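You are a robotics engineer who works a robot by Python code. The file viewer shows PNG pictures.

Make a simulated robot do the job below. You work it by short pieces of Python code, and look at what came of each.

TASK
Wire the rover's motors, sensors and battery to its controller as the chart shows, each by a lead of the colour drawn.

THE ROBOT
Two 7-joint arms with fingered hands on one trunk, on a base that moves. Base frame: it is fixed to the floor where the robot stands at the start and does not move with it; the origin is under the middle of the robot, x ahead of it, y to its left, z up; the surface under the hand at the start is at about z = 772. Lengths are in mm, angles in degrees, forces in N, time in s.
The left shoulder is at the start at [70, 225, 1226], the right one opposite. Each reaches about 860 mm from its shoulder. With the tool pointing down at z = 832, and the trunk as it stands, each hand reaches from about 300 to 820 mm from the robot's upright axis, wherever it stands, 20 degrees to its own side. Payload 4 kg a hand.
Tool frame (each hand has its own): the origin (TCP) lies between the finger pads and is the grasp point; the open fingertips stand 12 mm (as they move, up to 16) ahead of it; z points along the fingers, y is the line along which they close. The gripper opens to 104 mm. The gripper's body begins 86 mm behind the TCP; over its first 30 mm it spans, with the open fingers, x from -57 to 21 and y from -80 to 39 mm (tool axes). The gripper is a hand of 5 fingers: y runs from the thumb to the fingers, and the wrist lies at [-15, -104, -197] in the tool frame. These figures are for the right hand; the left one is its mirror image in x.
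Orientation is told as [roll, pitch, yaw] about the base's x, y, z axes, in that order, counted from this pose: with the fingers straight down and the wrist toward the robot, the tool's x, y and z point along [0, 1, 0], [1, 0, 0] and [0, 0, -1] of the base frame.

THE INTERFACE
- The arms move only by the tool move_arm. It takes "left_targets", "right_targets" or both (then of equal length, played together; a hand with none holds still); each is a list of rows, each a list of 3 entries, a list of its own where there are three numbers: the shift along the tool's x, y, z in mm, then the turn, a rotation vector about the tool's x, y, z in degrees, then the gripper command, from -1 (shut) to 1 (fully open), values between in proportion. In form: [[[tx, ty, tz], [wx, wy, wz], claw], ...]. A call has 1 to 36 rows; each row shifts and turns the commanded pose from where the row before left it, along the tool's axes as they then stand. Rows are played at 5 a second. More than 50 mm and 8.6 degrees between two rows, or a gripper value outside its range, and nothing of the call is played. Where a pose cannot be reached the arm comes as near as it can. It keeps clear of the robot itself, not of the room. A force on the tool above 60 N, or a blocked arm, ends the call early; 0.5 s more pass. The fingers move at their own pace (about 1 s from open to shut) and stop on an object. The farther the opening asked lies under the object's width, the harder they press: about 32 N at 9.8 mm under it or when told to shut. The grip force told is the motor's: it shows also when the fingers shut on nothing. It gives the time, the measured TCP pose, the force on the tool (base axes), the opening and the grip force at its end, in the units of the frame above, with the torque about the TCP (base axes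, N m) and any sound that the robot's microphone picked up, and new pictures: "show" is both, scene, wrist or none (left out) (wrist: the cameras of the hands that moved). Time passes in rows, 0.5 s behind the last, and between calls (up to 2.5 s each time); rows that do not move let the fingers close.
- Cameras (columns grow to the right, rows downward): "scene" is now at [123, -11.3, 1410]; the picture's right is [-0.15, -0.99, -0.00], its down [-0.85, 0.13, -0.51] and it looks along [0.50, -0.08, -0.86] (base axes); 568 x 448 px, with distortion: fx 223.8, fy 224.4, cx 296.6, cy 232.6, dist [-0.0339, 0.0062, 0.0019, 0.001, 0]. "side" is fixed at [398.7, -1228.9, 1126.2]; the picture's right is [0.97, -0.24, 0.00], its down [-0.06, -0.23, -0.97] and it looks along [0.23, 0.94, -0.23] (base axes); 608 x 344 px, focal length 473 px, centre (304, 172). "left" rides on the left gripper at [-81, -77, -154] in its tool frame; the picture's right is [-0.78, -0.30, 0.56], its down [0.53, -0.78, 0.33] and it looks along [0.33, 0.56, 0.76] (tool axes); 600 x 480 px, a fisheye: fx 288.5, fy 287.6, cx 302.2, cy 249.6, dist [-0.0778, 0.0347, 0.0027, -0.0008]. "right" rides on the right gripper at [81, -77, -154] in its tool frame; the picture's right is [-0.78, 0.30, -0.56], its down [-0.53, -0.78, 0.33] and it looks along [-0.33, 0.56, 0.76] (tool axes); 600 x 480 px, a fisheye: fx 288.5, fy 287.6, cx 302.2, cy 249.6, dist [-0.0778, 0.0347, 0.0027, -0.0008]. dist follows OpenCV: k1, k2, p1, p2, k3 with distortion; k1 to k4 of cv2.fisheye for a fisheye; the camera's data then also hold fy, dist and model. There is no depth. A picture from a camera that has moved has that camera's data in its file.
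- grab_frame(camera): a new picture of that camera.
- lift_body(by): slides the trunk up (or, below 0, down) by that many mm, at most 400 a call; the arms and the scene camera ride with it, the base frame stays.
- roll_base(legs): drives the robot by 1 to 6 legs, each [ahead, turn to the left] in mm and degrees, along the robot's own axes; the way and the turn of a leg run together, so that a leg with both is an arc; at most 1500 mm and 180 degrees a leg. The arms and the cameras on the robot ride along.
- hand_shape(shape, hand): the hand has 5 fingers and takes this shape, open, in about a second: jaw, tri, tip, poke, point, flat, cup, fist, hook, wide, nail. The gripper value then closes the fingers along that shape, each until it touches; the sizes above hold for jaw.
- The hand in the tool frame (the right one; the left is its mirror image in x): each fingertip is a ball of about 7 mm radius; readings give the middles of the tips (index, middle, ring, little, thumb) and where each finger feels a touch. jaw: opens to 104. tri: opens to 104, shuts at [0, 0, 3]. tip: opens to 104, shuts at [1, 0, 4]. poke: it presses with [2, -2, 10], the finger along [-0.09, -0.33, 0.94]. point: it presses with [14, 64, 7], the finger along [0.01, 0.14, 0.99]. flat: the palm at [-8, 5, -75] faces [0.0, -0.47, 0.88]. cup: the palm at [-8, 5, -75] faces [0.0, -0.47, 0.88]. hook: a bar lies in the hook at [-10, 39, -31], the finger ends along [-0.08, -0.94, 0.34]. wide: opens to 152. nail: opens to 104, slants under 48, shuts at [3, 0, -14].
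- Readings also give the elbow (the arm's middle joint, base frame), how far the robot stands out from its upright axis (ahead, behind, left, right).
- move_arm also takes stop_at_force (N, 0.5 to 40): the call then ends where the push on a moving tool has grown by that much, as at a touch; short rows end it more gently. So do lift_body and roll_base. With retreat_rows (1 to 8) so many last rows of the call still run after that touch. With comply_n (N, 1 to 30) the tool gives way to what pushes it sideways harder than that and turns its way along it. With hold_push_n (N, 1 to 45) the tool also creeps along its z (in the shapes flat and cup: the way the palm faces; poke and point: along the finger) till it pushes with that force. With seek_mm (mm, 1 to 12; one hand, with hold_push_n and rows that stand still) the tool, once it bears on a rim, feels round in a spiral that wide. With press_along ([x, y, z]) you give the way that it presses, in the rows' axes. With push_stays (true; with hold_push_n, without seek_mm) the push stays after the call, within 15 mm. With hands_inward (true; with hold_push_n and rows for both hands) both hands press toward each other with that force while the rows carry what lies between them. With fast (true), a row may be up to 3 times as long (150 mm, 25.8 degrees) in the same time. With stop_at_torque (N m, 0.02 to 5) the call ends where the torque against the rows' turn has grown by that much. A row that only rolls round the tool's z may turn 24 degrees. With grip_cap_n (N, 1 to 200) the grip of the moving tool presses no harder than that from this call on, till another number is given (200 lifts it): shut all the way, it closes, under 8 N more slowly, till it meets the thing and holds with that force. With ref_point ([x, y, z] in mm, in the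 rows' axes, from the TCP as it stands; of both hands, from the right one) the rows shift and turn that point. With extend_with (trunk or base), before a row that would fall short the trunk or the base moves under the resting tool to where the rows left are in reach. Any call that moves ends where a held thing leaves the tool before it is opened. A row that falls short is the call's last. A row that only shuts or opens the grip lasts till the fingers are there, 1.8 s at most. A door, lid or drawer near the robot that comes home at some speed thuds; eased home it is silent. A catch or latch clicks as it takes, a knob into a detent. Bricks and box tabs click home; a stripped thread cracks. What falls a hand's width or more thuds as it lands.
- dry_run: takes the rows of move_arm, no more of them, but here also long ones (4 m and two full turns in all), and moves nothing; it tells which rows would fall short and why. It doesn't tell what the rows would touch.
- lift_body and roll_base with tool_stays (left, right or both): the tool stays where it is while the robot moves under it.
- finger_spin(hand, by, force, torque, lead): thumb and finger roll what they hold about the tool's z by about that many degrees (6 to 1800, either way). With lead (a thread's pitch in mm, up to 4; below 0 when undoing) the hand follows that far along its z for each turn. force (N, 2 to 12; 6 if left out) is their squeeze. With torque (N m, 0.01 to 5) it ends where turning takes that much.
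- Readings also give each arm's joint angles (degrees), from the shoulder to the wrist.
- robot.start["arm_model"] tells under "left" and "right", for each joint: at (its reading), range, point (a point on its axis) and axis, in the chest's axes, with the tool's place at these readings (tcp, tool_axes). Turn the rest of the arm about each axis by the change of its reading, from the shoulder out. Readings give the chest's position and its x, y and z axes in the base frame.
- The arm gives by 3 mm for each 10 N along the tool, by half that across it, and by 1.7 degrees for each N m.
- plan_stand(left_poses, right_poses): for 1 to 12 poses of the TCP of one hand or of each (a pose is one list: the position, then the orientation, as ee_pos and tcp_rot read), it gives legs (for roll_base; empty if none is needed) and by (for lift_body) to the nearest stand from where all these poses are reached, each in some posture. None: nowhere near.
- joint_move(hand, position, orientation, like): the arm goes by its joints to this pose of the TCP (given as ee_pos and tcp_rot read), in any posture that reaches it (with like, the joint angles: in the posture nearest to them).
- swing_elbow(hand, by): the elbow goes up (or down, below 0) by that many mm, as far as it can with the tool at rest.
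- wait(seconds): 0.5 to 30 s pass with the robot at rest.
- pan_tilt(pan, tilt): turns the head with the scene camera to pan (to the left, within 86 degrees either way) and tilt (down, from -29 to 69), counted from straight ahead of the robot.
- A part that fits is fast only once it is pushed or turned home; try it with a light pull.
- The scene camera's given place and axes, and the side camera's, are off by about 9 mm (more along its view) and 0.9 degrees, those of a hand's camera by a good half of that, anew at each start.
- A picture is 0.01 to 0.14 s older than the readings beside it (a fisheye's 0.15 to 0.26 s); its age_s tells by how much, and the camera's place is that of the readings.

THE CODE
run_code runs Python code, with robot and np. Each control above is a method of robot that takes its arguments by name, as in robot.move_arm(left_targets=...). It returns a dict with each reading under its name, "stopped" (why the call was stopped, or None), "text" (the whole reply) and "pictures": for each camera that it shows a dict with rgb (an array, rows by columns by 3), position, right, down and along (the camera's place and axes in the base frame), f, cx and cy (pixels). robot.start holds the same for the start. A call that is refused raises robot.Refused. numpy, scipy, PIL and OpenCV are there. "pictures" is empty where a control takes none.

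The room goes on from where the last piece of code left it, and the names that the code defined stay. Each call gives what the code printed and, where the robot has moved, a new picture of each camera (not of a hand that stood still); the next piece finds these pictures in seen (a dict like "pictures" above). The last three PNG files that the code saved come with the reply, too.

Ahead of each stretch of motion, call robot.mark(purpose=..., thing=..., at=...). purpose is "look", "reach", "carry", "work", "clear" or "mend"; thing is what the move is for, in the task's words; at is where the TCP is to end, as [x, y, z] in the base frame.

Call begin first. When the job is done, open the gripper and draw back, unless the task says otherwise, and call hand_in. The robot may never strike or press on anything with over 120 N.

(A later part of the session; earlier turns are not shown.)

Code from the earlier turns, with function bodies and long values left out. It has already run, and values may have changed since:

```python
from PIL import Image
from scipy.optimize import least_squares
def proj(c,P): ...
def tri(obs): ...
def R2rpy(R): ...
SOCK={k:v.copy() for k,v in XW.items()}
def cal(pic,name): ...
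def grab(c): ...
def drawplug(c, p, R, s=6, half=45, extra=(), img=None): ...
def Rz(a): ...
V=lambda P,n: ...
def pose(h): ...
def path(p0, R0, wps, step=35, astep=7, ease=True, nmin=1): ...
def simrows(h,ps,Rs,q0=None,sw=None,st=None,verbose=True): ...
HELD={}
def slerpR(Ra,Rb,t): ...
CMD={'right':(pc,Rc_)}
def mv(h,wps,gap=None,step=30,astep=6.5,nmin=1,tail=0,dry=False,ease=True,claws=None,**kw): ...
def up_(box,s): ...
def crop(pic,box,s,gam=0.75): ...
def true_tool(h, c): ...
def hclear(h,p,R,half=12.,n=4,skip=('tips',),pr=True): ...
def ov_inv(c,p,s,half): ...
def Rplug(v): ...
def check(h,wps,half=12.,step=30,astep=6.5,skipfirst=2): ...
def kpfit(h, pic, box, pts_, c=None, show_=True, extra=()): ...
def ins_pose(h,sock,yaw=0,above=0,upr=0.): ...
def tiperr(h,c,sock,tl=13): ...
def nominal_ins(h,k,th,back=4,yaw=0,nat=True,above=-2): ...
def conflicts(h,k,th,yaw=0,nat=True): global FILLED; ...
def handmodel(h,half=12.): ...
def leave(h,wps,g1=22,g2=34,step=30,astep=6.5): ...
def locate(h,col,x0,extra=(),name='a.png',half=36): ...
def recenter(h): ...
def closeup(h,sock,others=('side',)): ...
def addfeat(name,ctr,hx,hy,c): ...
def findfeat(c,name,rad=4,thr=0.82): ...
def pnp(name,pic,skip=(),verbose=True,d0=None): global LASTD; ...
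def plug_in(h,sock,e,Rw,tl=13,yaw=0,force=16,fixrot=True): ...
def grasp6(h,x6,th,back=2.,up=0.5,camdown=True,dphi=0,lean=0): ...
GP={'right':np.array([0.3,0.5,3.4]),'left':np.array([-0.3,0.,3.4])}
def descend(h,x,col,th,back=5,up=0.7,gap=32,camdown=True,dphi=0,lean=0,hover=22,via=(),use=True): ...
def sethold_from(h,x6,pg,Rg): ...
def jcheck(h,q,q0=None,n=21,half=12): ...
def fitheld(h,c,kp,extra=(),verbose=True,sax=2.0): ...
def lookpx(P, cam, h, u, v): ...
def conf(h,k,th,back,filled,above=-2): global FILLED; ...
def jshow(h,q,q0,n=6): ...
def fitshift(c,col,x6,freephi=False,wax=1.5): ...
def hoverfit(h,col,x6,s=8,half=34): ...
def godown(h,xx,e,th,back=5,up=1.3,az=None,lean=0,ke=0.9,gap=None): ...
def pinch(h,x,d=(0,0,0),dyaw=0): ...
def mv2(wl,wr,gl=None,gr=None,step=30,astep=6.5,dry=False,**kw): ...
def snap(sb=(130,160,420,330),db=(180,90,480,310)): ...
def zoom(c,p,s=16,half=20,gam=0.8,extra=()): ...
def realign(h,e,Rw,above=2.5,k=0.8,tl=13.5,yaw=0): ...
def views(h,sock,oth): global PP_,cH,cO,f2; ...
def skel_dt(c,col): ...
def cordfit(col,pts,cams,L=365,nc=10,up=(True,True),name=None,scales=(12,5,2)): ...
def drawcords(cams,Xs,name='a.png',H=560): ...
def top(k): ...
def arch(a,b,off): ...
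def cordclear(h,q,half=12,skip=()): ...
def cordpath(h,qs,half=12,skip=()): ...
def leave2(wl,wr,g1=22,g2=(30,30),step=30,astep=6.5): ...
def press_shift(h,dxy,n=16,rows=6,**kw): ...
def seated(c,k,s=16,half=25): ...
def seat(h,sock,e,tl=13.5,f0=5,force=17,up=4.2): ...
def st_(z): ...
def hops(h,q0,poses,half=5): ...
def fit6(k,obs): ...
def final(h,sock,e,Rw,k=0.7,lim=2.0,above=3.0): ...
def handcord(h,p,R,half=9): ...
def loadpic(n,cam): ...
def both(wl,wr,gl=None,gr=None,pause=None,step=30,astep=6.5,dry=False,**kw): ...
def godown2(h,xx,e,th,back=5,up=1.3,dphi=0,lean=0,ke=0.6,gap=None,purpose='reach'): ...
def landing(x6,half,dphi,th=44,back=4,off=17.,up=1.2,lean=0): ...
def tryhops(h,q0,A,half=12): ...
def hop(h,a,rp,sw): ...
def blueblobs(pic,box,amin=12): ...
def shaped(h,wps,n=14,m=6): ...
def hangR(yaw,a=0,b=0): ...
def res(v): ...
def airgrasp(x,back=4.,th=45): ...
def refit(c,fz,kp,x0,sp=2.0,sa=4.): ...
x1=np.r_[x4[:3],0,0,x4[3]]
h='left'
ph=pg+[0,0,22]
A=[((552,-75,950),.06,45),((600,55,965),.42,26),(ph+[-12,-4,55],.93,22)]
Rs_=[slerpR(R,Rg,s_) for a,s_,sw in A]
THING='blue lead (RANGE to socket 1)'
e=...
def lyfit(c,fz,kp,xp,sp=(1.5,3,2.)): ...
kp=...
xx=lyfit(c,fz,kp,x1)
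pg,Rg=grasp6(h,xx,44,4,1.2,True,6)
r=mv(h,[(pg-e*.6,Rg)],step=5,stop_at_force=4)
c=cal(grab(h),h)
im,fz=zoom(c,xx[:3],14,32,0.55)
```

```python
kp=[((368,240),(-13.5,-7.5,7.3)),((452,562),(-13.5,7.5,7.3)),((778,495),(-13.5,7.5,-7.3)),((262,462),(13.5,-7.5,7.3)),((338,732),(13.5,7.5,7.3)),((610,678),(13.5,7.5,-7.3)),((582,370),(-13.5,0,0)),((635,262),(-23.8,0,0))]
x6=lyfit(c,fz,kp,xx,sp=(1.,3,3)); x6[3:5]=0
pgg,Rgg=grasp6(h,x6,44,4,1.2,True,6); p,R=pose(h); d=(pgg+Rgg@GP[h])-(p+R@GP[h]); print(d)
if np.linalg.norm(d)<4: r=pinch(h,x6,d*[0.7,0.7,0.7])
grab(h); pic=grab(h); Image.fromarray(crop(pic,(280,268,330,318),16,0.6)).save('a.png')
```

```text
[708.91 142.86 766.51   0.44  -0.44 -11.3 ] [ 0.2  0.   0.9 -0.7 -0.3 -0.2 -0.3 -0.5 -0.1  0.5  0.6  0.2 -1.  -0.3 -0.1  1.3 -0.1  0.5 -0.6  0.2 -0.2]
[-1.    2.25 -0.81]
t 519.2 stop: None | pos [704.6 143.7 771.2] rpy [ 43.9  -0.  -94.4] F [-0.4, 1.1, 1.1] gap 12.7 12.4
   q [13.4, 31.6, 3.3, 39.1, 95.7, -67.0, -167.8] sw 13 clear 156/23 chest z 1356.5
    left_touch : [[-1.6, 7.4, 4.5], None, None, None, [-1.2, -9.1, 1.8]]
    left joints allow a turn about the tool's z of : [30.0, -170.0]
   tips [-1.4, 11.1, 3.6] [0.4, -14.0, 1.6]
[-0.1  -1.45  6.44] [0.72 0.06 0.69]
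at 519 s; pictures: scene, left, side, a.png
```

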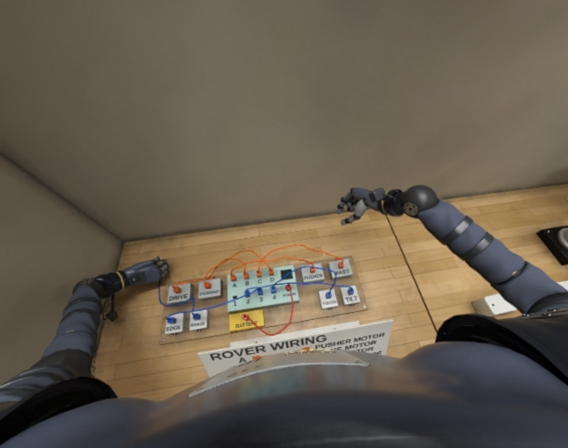

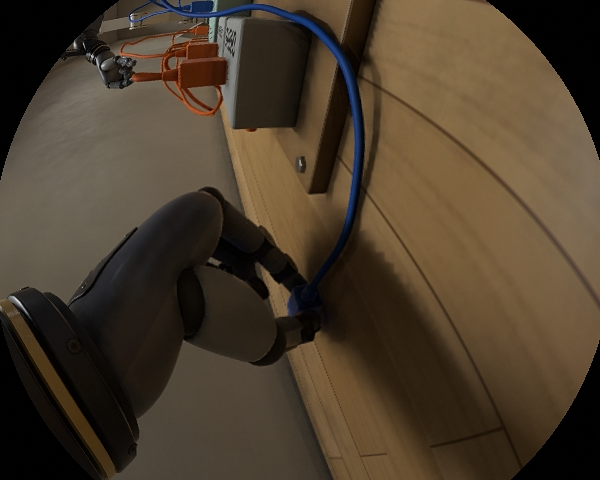

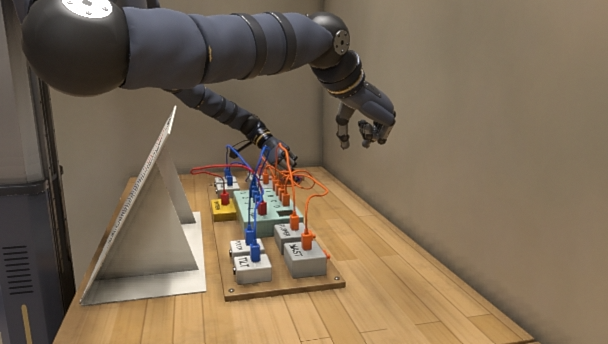

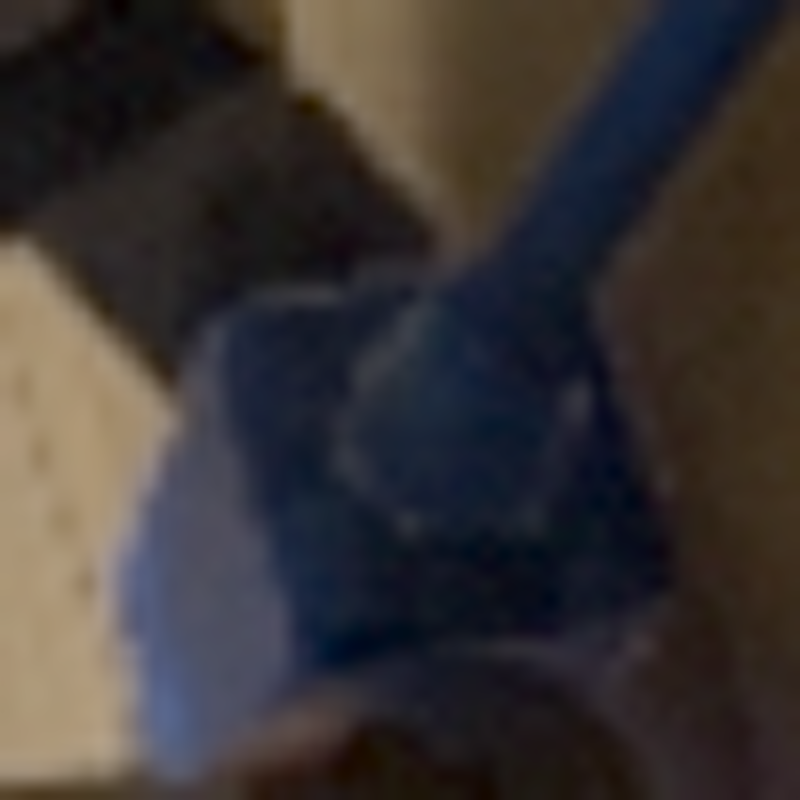

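```python
c=cal(pic,h); pts=[(222,308),None,(682,585),(305,672),(460,440),(520,315),(115,590)]
kpfit(h,pic,(280,268),pts,c=c,show_=False)
p0,R0=CMD[h]; pi_,Ri=ins_pose(h,'1',0,23); print(pi_,R2rpy(Ri))
w1=[(p0+[-4,-1,25],slerpR(R0,Ri,.01)),(np.array([680,140,850.]),slerpR(R0,Ri,.1))]
o=check(h,w1); q1=np.array(o[-1][0])
A=[((600,95,975),.5,24),((556,-55,990),.9,38),((548,-115,925),1,40)]
qq=tryhops(h,q1,[(a,R2rpy(slerpR(R0,Ri,s_)),sw) for a,s_,sw in A])
ps,Rs=path(np.array(A[-1][0],float),Ri,[(pi_+[4,0,14],Ri),(pi_,Ri),(pi_-[0,0,25],Ri)],15)
o=simrows(h,ps,Rs,q0=qq[-1]); print([(int(x[2]),int(x[3][1]),int(x[0][5])) for x in o]); hclear(h,pi_-[0,0,25],Ri,12,n=6); print(handcord(h,pi_-[0,0,25],Ri,12))
```

```text
held change [ 0.87 -1.16 -1.57  1.52  0.31 -0.73] res [-0.  -0.6  0.5  0.1  1.9 -2.2 -0.7  0.5 -0.6  0.7 -0.1 -0.1]
held [ 1.67 -2.56  5.96] [0.72 0.05 0.69] [-0.05  1.   -0.01]
[ 539.22 -122.96  854.53] [-46.38   2.76   1.51]
n 4 ok True end [  -1.   38.    7.   68.   97.  -65. -137.] sw 20 clear min [161.  23.] end [190.  23.] maxstep 11.0 min|j6| 65.0
every row is in reach
hand min (('wrist', 'wallL'), np.float64(23.40882542944314)) row 3 of 4
other arm 416
[-24.  41.  24. 103.  96. -63. -65.] clear [190.  23.] tcp [[680, 140, 850], [665, 136, 871], [650, 130, 895], [634, 122, 920], [617, 110, 947], [600, 95, 975]]
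hand min ('wrist', 'wallL') 23 at 0.0 other arm 420
  cords: L1 55(tips@0), B 85(palm@0), L2 135(tips@10), D 164(palm@0)
[-34.  42.  10. 125.  74. -42.   7.] clear [138.  51.] tcp [[600, 95, 975], [591, 68, 970], [583, 39, 969], [574, 9, 971], [565, -23, 978], [556, -55, 990]]
hand min ('wrist', 'wallL') 52 at 0.0 other arm 425
  cords: L2 75(tips@10), L1 104(tips@7), B 108(tips@3), D 113(tips@7)
[-30.  38.  -7. 119.  60. -32.  23.] clear [102.  97.] tcp [[556, -55, 990], [556, -65, 976], [555, -76, 962], [554, -88, 949], [551, -101, 937], [548, -115, 925]]
hand min ('tips', 'Arelief') 69 at 1.0 other arm 417
  cords: L2 27(thumb@10), A 46(tips@10), B 64(ring@10), D 65(ring@10)
n 8 ok True end [-24.  36. -19. 101.  75. -20.   3.] sw 44 clear min [ 68. 122.] end [ 69. 131.] maxstep 4.0 min|j6| 20.0
[(39, 121, -31), (39, 125, -30), (40, 127, -28), (40, 129, -26), (41, 129, -24), (42, 129, -22), (43, 129, -20), (43, 130, -19)]
palm/STEERrelief 10, palm/STEERplug 12, little/STEERbox 12, thumb/ctrl 13, ring/STEERrelief 14, ring/STEERplug 14
L2 -7(flange,44) L1 -8(palm,9)
at 519 s; pictures: scene, side
```

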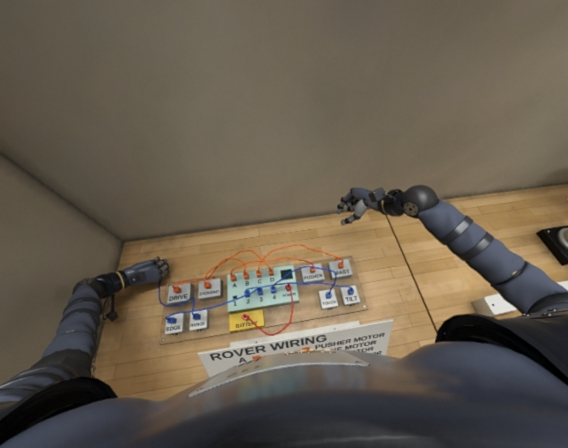

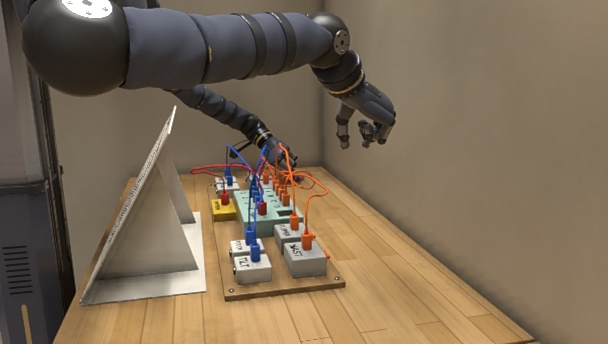

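```python
robot.mark(purpose='carry',thing=THING,at=[float(x) for x in pi_])
RA=[slerpR(R0,Ri,s_) for a,s_,sw in A]
r=mv(h,w1)
if not r['stopped']: r=hop(h,A[0][0],RA[0],24)
if not r['stopped']: r=hop(h,A[1][0],RA[1],38)
P=snap((100,200,360,370),(170,60,330,260))
```

```text
t 520.4 stop: None | pos [679.8 139.7 850.7] rpy [ 36.6  -6.9 -86.2] F [1.0, 0.0, 0.3] gap 12.0 12.0
   q [-1.7, 38.4, 6.6, 68.6, 98.0, -64.7, -136.3] sw 22 clear 193/24 chest z 1355.6
    left_touch : [[-0.3, 7.3, 4.0], None, None, None, [-1.8, -8.6, 1.4]]
    left joints allow a turn about the tool's z of : [230.0, -360.0]
t 522.3 stop: None | pos [600.5  94.  974.1] rpy [ -1.7 -19.9 -45.6] F [0.3, -0.4, -1.1] gap 11.9 12.4
   q [-23.9, 41.1, 24.5, 103.4, 96.1, -63.0, -65.1] sw 24 clear 226/53 chest z 1355.8
    left_touch : [[-1.0, 7.4, 3.4], None, None, None, [-1.5, -9.0, 3.4]]
t 524.3 stop: None | pos [557.8 -55.  989. ] rpy [-39.4  -4.3  -6.1] F [0.5, -0.1, 0.1] gap 11.9 12.4
   q [-34.1, 42.2, 10.3, 125.3, 74.2, -42.5, 7.6] sw 38 clear 138/96 chest z 1356.1
    left_touch : [[-0.7, 6.7, 3.9], None, None, None, [-0.5, -8.6, 2.1]]
at 524 s; pictures: scene, left, side, a.png, b.png, c.png
```

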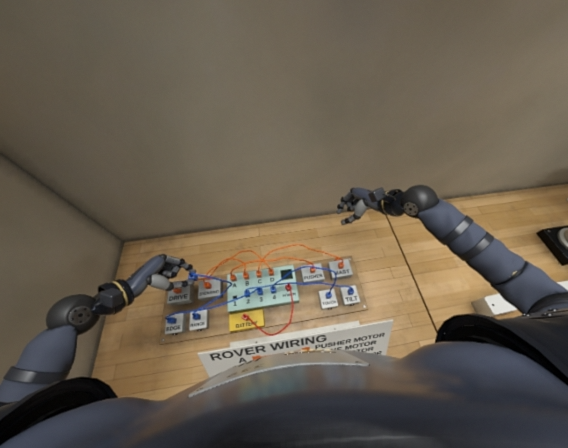

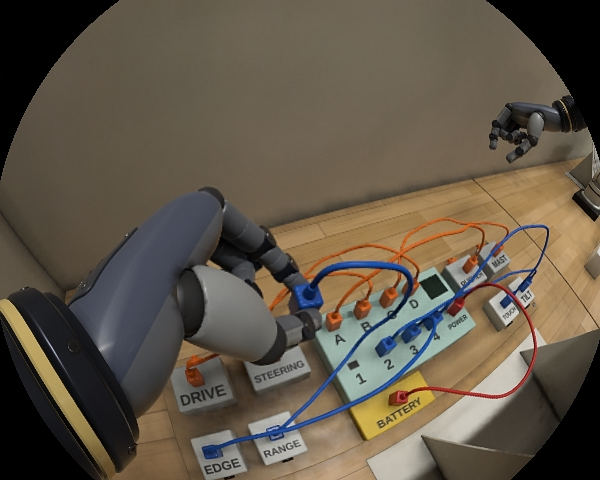

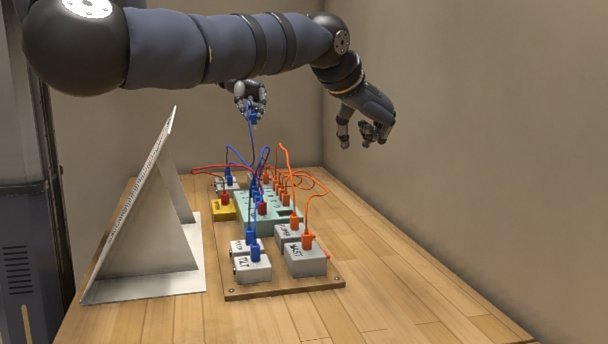

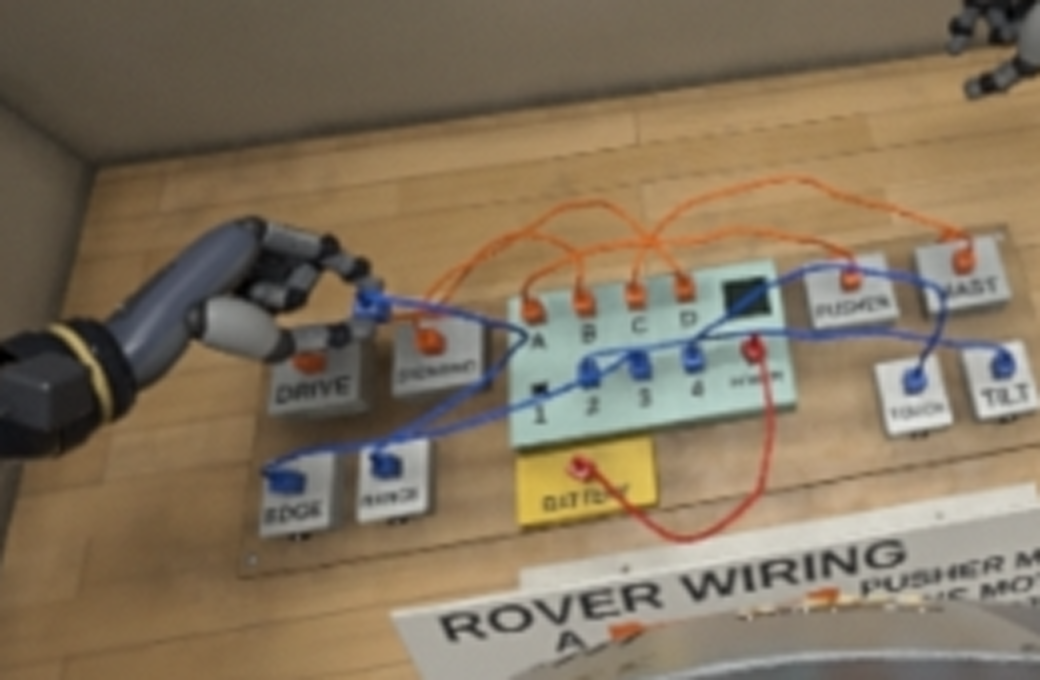

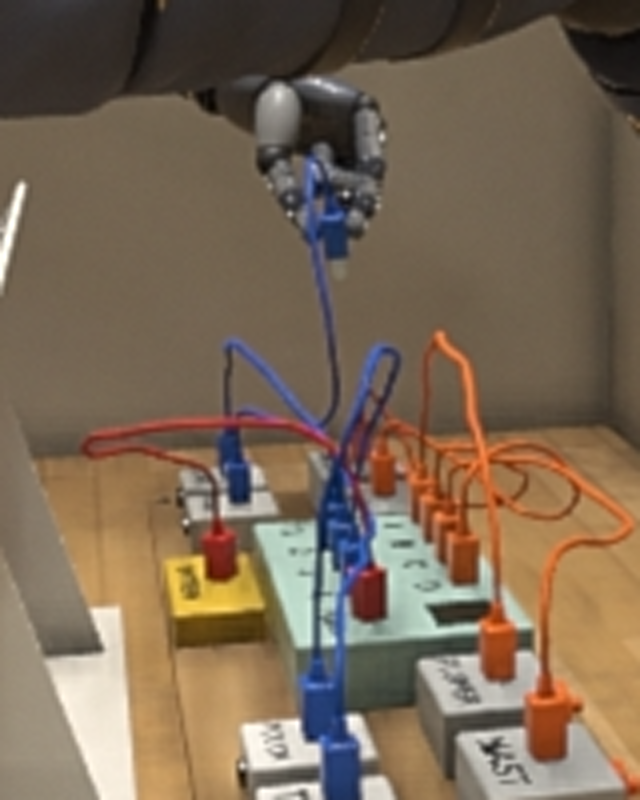

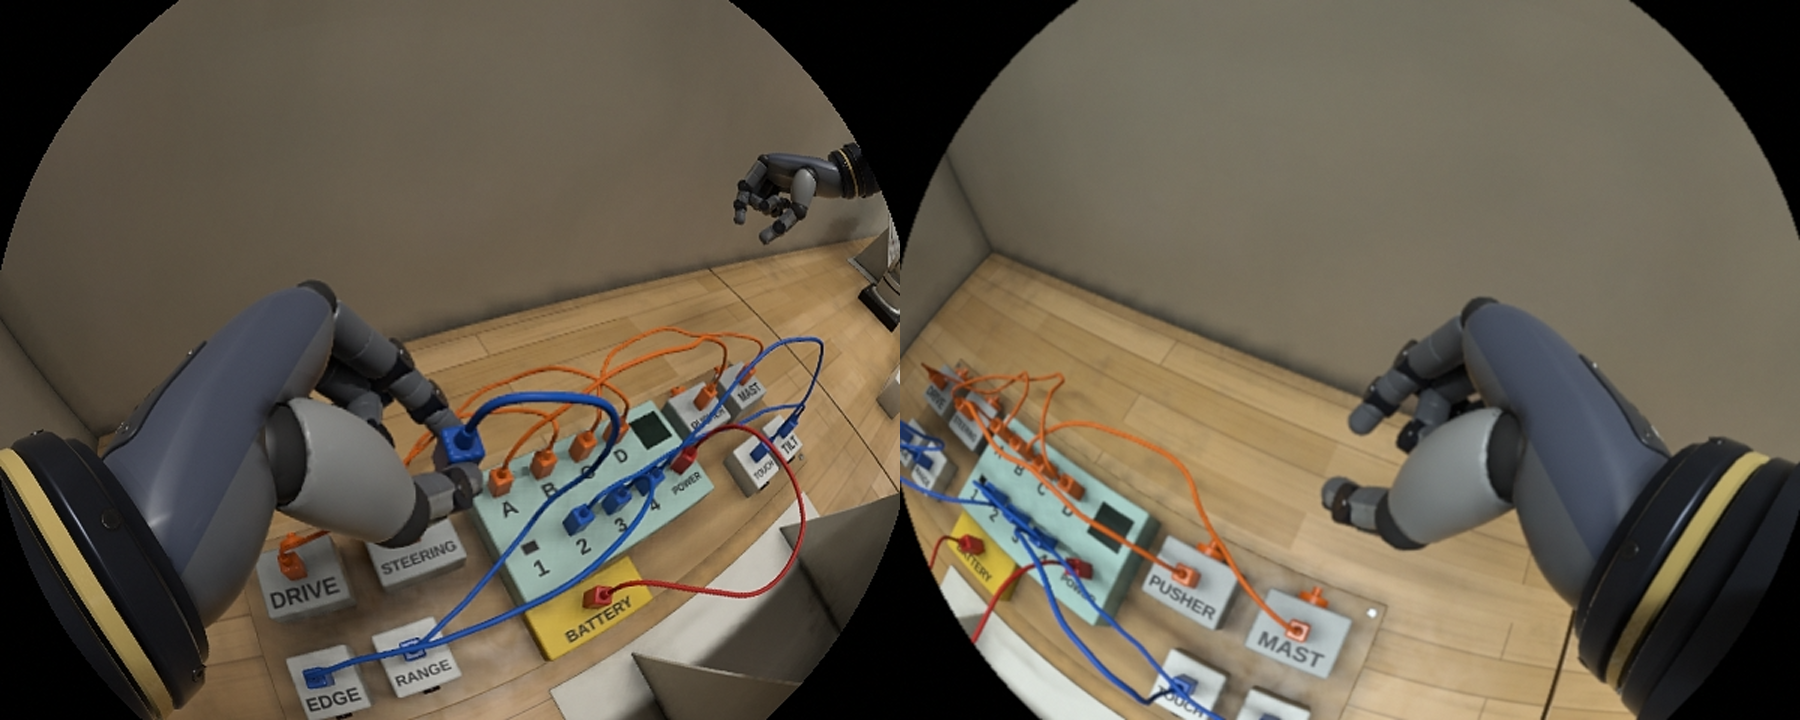

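```python
cams=[V(P,'scene'),V(P,'side'),pnp('left',P['left']),pnp('right',P['right'])]
pt,Rt=true_tool('left',cams[2]); lt=pt+Rt@(HELD['left'][0]-HELD['left'][1][:,0]*23.8); print(lt)
fa=up_((100,200),4); fb=up_((170,60),4); fl_=lambda u,v:np.array([(u+.5)/1.5-.5,(v+.5)/1.5-.5])
X0,er=tri([(cams[0],fa(527,335)),(cams[2],fl_(615,435))]); print(X0,er)
X=cordfit('blue',[top('RANGE'),(500,-20,868),(520,-60,880),(540,-110,895),X0,(548,-125,1005),(550,-85,1030),lt],cams[:3],L=365,up=(True,False),scales=(6,3,2),name='L1')
drawcords(cams[:3],[X],'a.png',H=650)
```

```text
pnp left 22 ['1'] [ 1.01 -1.22 -0.32 -0.16  0.13  0.05] res med 0.06 max 0.29
pnp right 11 [] [-0.48  0.18  1.54  0.12  0.01  0.1 ] res med 0.04 max 0.35
[ 551.95  -61.15 1007.39]
[ 537.34 -151.55  958.01] [np.float64(6.482815138107575), np.float64(6.482815138107594)]
len 361 [[494, -6, 838], [501, -32, 861], [516, -65, 873], [531, -96, 876], [545, -125, 885], [543, -140, 918], [537, -141, 959], [535, -130, 994], [534, -107, 1025], [545, -78, 1029]]
at 524 s; pictures: a.png
```

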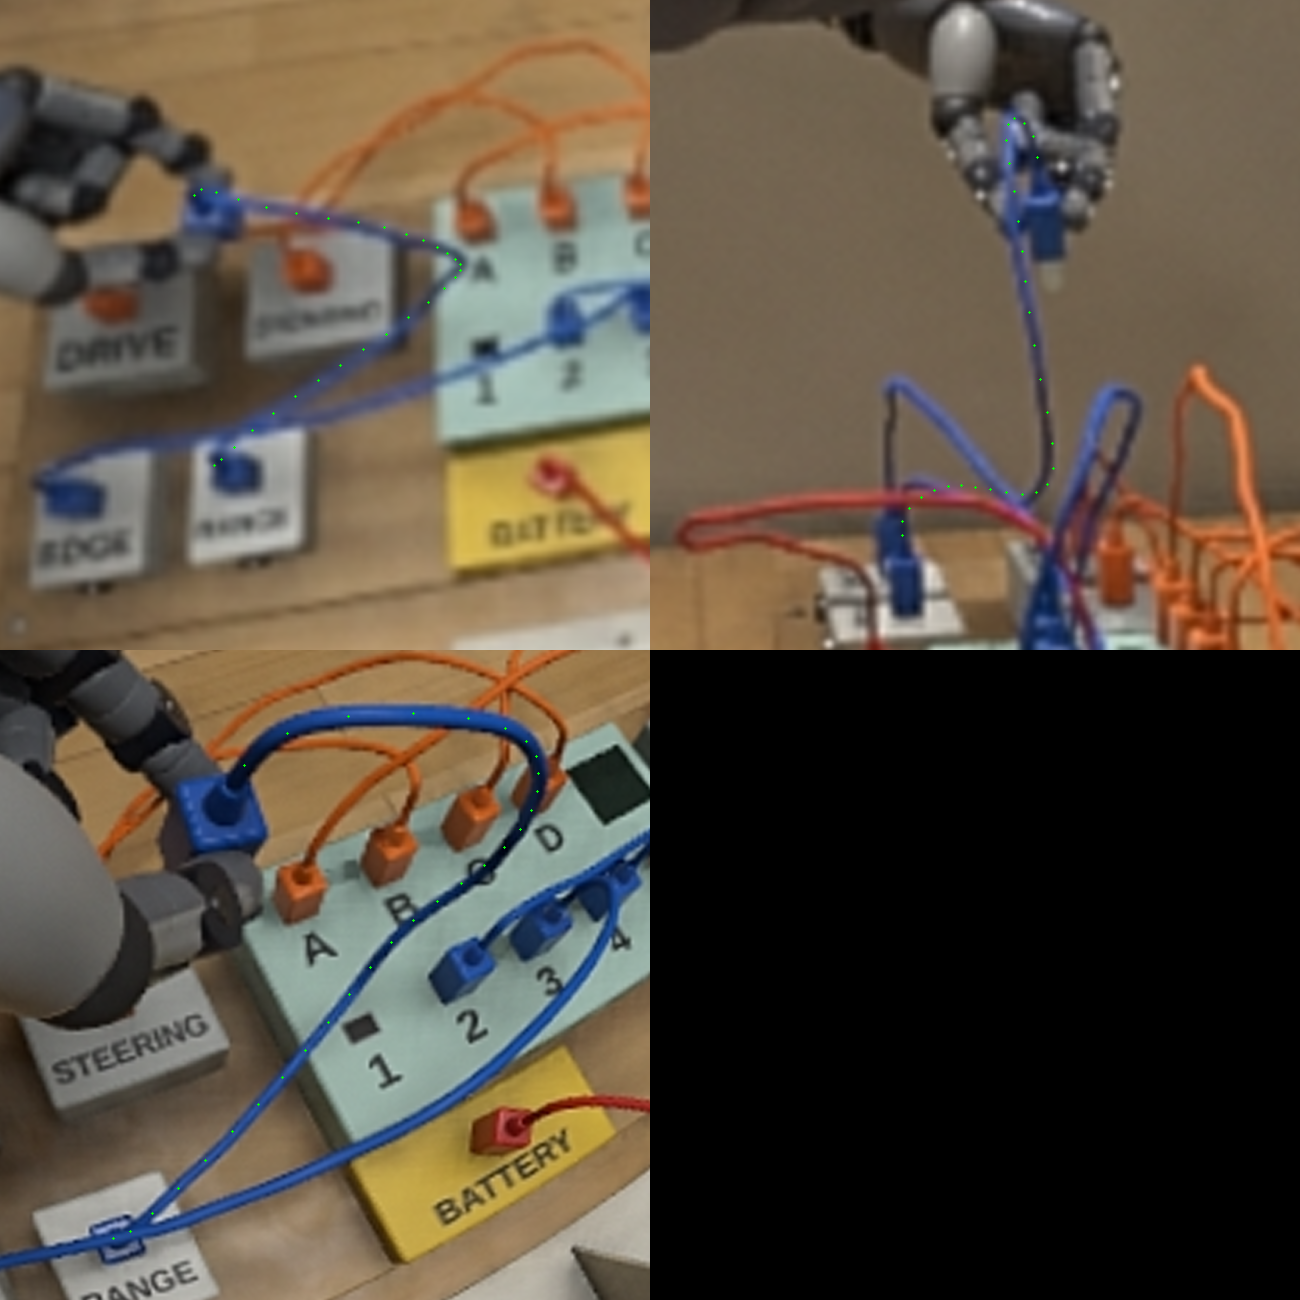

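```python
Ry=lambda a:Rz(a)@Ri
w=[(np.array([561,-112,950.]),Ry(-10)),(np.array([557,-123,882.]),Ry(-8))]
o=check(h,w,step=22); cordpath(h,[x[0] for x in o],12,skip=('L1',))
r=mv(h,w,step=22)
P=snap((120,220,340,370),(170,80,330,260))
```

```text
n 8 ok True end [-22.  32.  -8. 108.  73. -39.   2.] sw 34 clear min [101.  99.] end [101. 146.] maxstep 4.0 min|j6| 39.0
every row is in reach
hand min (('little', 'STEERrelief'), np.float64(31.250949001652515)) row 7 of 8
other arm 415
  cords: L2 12(flange@7), A 19(index@7), B 22(little@7), D 23(little@7)
t 526.5 stop: None | pos [ 557.3 -123.1  882.2] rpy [-46.1   2.9  -6.4] F [-0.1, 0.9, 0.3] gap 11.9 12.3
   q [-22.6, 33.0, -8.4, 107.9, 72.5, -39.3, 2.3] sw 35 clear 101/144 chest z 1356.1
    left_touch : [[-1.5, 7.5, 4.6], None, None, None, [-0.7, -8.8, 3.5]]
    left joints allow a turn about the tool's z of : [170.0, -100.0]
at 527 s; pictures: scene, left, side, a.png, b.png, c.png
```

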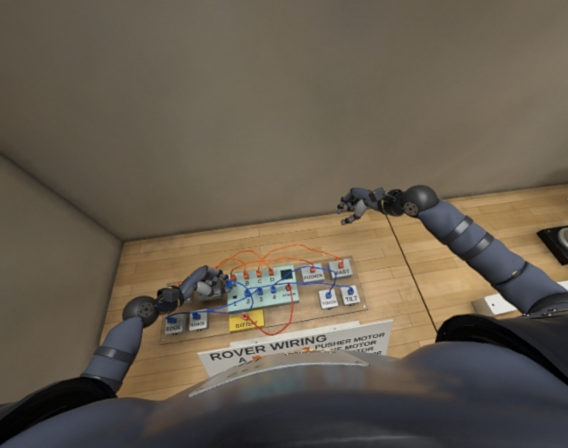

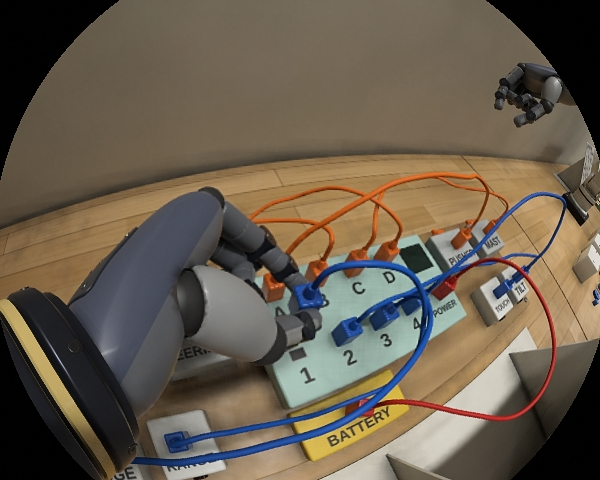

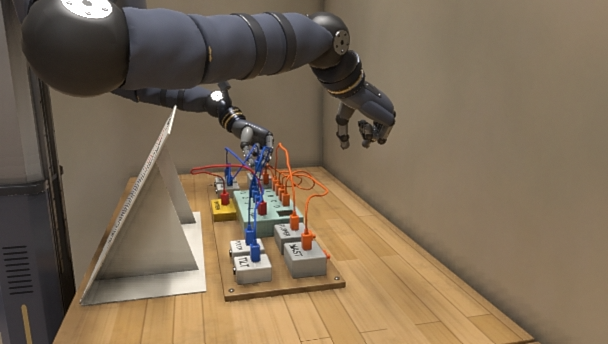

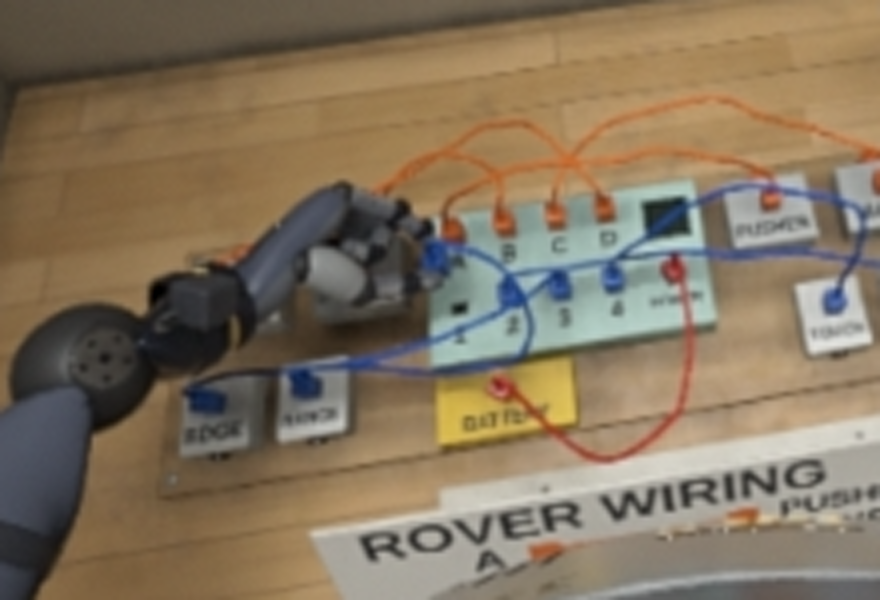

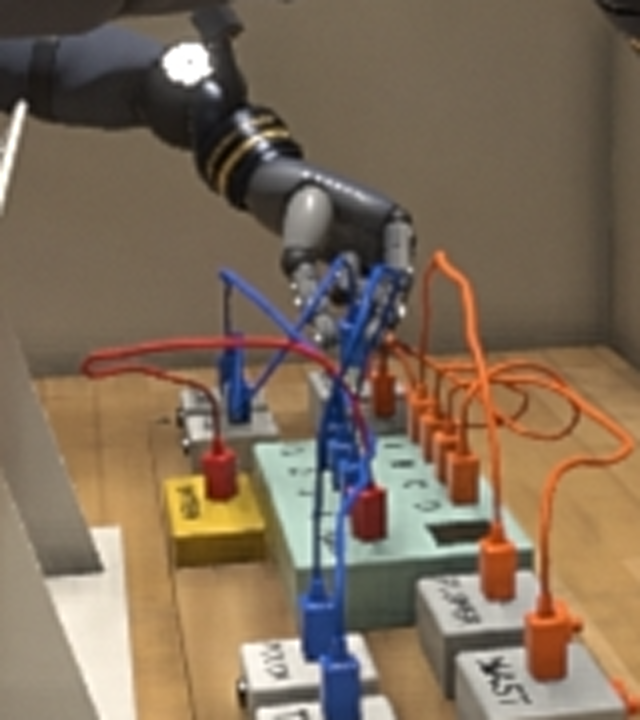

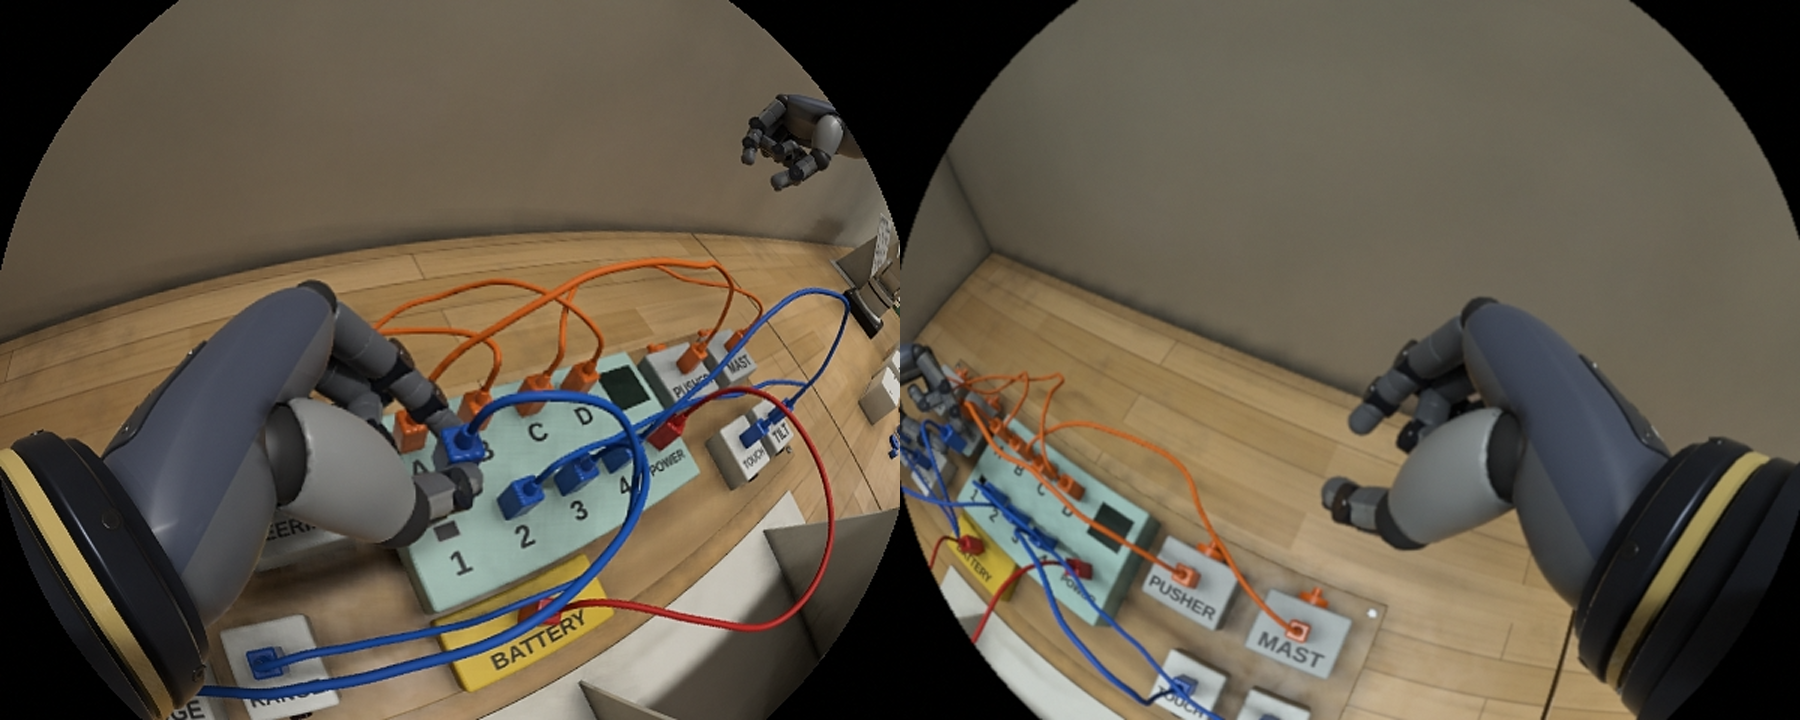

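```python
PP_=P; cH=pnp(h,P[h]); cO=pnp('right',P['right'])
pt,Rt=true_tool(h,cH); pw=pt+Rt@HELD[h][0]; Rw=Rt@HELD[h][1]
i2,f2=zoom(cO,pw,16,25); Image.fromarray(np.hstack([crop(P[h],(280,268,330,318),16,0.6),i2])).save('a.png')
Image.fromarray(np.hstack([drawplug(cH,pw,Rw,16,25)[1],drawplug(cO,pw,Rw,16,25)[1]])).save('k.png')
```

```text
pnp left 11 ['1'] [-1.22 -1.98 -1.81 -0.09  0.25  0.08] res med 0.10 max 0.28
pnp right 11 [] [-0.53  0.07  2.    0.13  0.    0.13] res med 0.05 max 0.19
at 527 s; pictures: a.png, k.png
```

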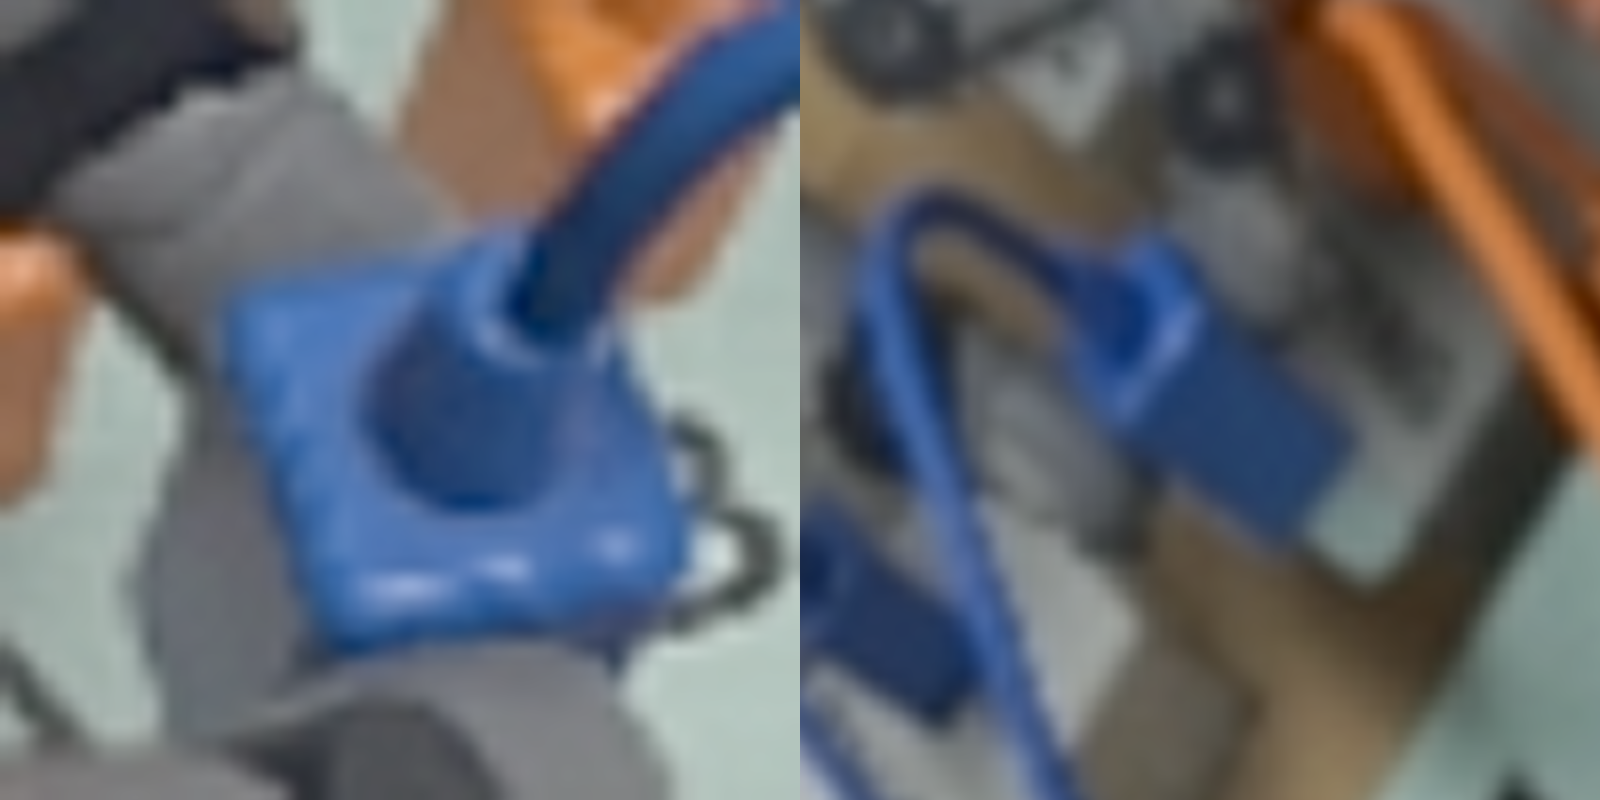

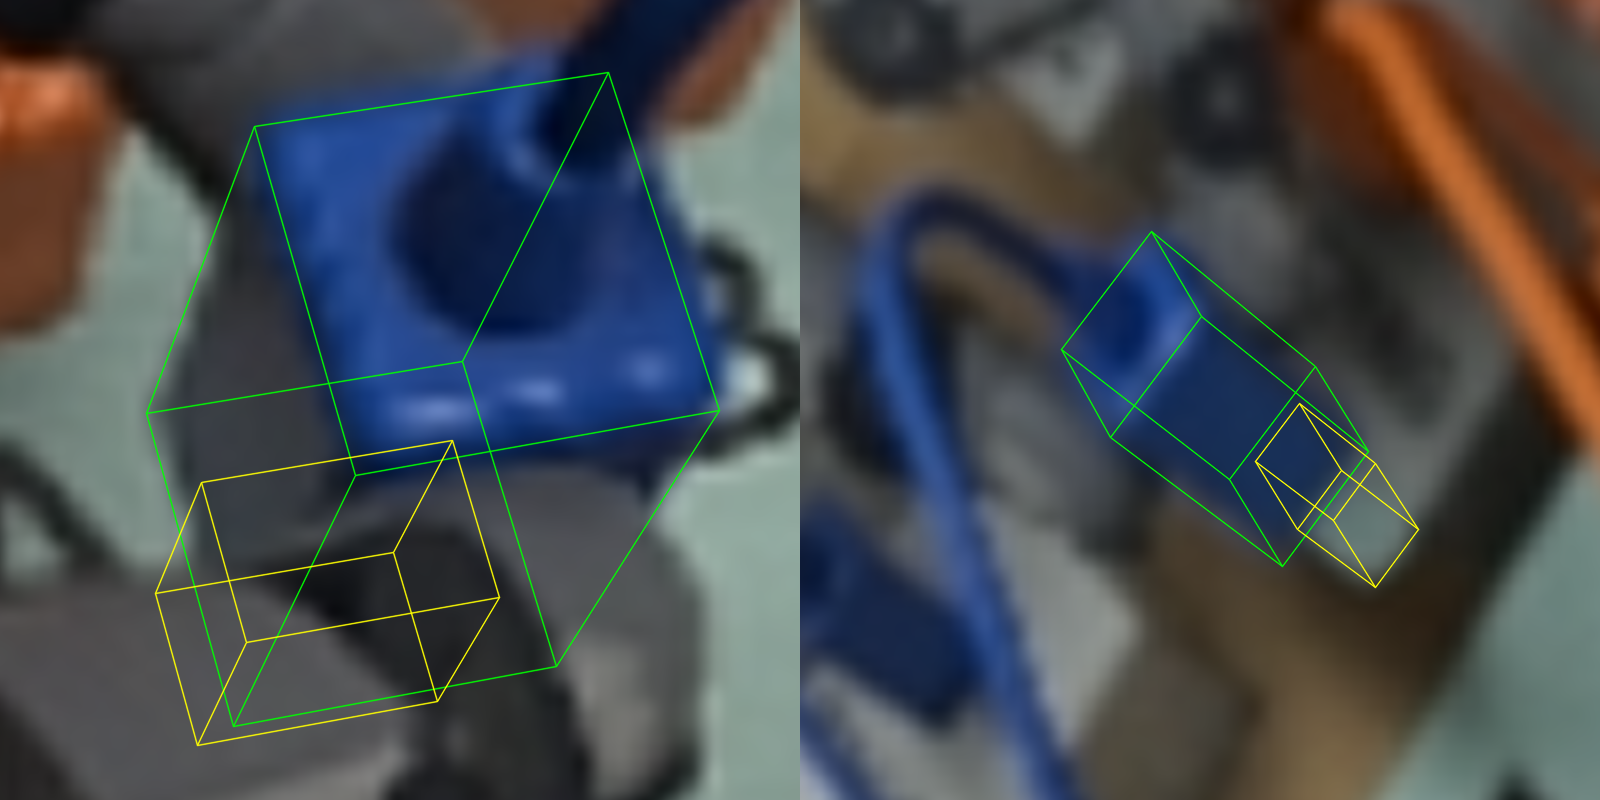

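```python
ex=[(cO,f2(562,440),(13.5,7.5,7.3),.5),(cO,f2(480,560),(13.5,-7.5,7.3),.5),(cO,f2(408,312),(-13.5,7.5,7.3),.7),(cO,f2(318,435),(-13.5,-7.5,7.3),.7),(cO,f2(358,228),(-13.5,7.5,-7.3),.7),(cO,f2(575,590),(26.5,-3.85,5.75),.5)]
pts=[(218,298),None,(697,590),(328,660),(475,420),(538,295),(125,580)]
for _ in range(2): kpfit(h,PP_[h],(280,268),pts,c=cH,extra=ex,show_=False)
off=true_tool(h,cH)[0]-CMD[h][0]; print('offset',off)
pi_,Ri=ins_pose(h,'1',0,23); print(pi_,R2rpy(Ri)); w_=hclear(h,pi_-[0,0,25],Ri,12,n=5)
r=mv(h,[(pi_-off*.7,Ri)],step=12)
grab(h); views('left','1','right'); e,Rw=tiperr(h,cH,'1',13.5)
pt,Rt=true_tool(h,cH); pw=pt+Rt@HELD[h][0]; s0=SOCK['1']; cor=[s0+[a*4.5,b*6.5,0] for a in(-1,1) for b in(-1,1)]
Image.fromarray(np.hstack([drawplug(cH,pw,Rw,16,25)[1],drawplug(cO,pw,Rw,16,25,extra=cor)[1]])).save('k.png')
```

```text
held change [-0.39  0.17  0.26 -0.38  0.72 -0.24] res [ 1.5 -0.7  0.2 -1.6  0.9 -2.2 -1.1  1.4 -1.   1.4 -0.7  0.2  0.7  1.1  0.2  0.5 -0.5  0.3 -0.6  0.1 -0.7  0.1 -0.2 -0.7]
held [ 1.2  -2.41  5.88] [0.73 0.04 0.68] [-0.05  1.   -0.02]
held change [-0.01  0.01  0.01 -0.03 -0.02  0.01] res [ 1.5 -0.7  0.2 -1.7  1.  -2.2 -1.1  1.3 -1.   1.4 -0.7  0.2  0.7  1.   0.2  0.5 -0.5  0.3 -0.7  0.1 -0.7  0.1 -0.2 -0.7]
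held [ 1.19 -2.4   5.88] [0.73 0.04 0.68] [-0.05  1.   -0.02]
offset [0.99 0.63 2.56]
[ 539.04 -122.65  854.1 ] [-47.08   2.54   1.07]
palm/STEERrelief 10, palm/STEERplug 11, little/STEERbox 11, thumb/ctrl 12, ring/STEERrelief 13
t 527.6 stop: None | pos [ 539.9 -123.2  853.2] rpy [-47.1   2.5   1. ] F [-0.4, 0.3, 0.3] gap 11.9 12.1
   q [-28.1, 28.3, -7.8, 105.8, 71.3, -31.3, 0.2] sw 32 clear 69/167 chest z 1356.1
    left_touch : [[-1.4, 6.6, 3.9], None, None, None, [-0.5, -9.1, 3.4]]
    left joints allow a turn about the tool's z of : [0.0, -110.0]
pnp left 10 [] [-0.41 -3.25 -1.22 -0.19  0.22  0.44] res med 0.10 max 0.34
pnp right 11 [] [-0.66  0.12  1.59  0.12  0.01  0.1 ] res med 0.05 max 0.34
[-1.4, 11.1, 3.6] [-1.3, -14.0, 3.0]
tip-socket [ 2.22 -0.38 11.19] axis [-0.  0. -1.] yaw -0.5
at 528 s; pictures: scene, left, side, a.png, k.png
```

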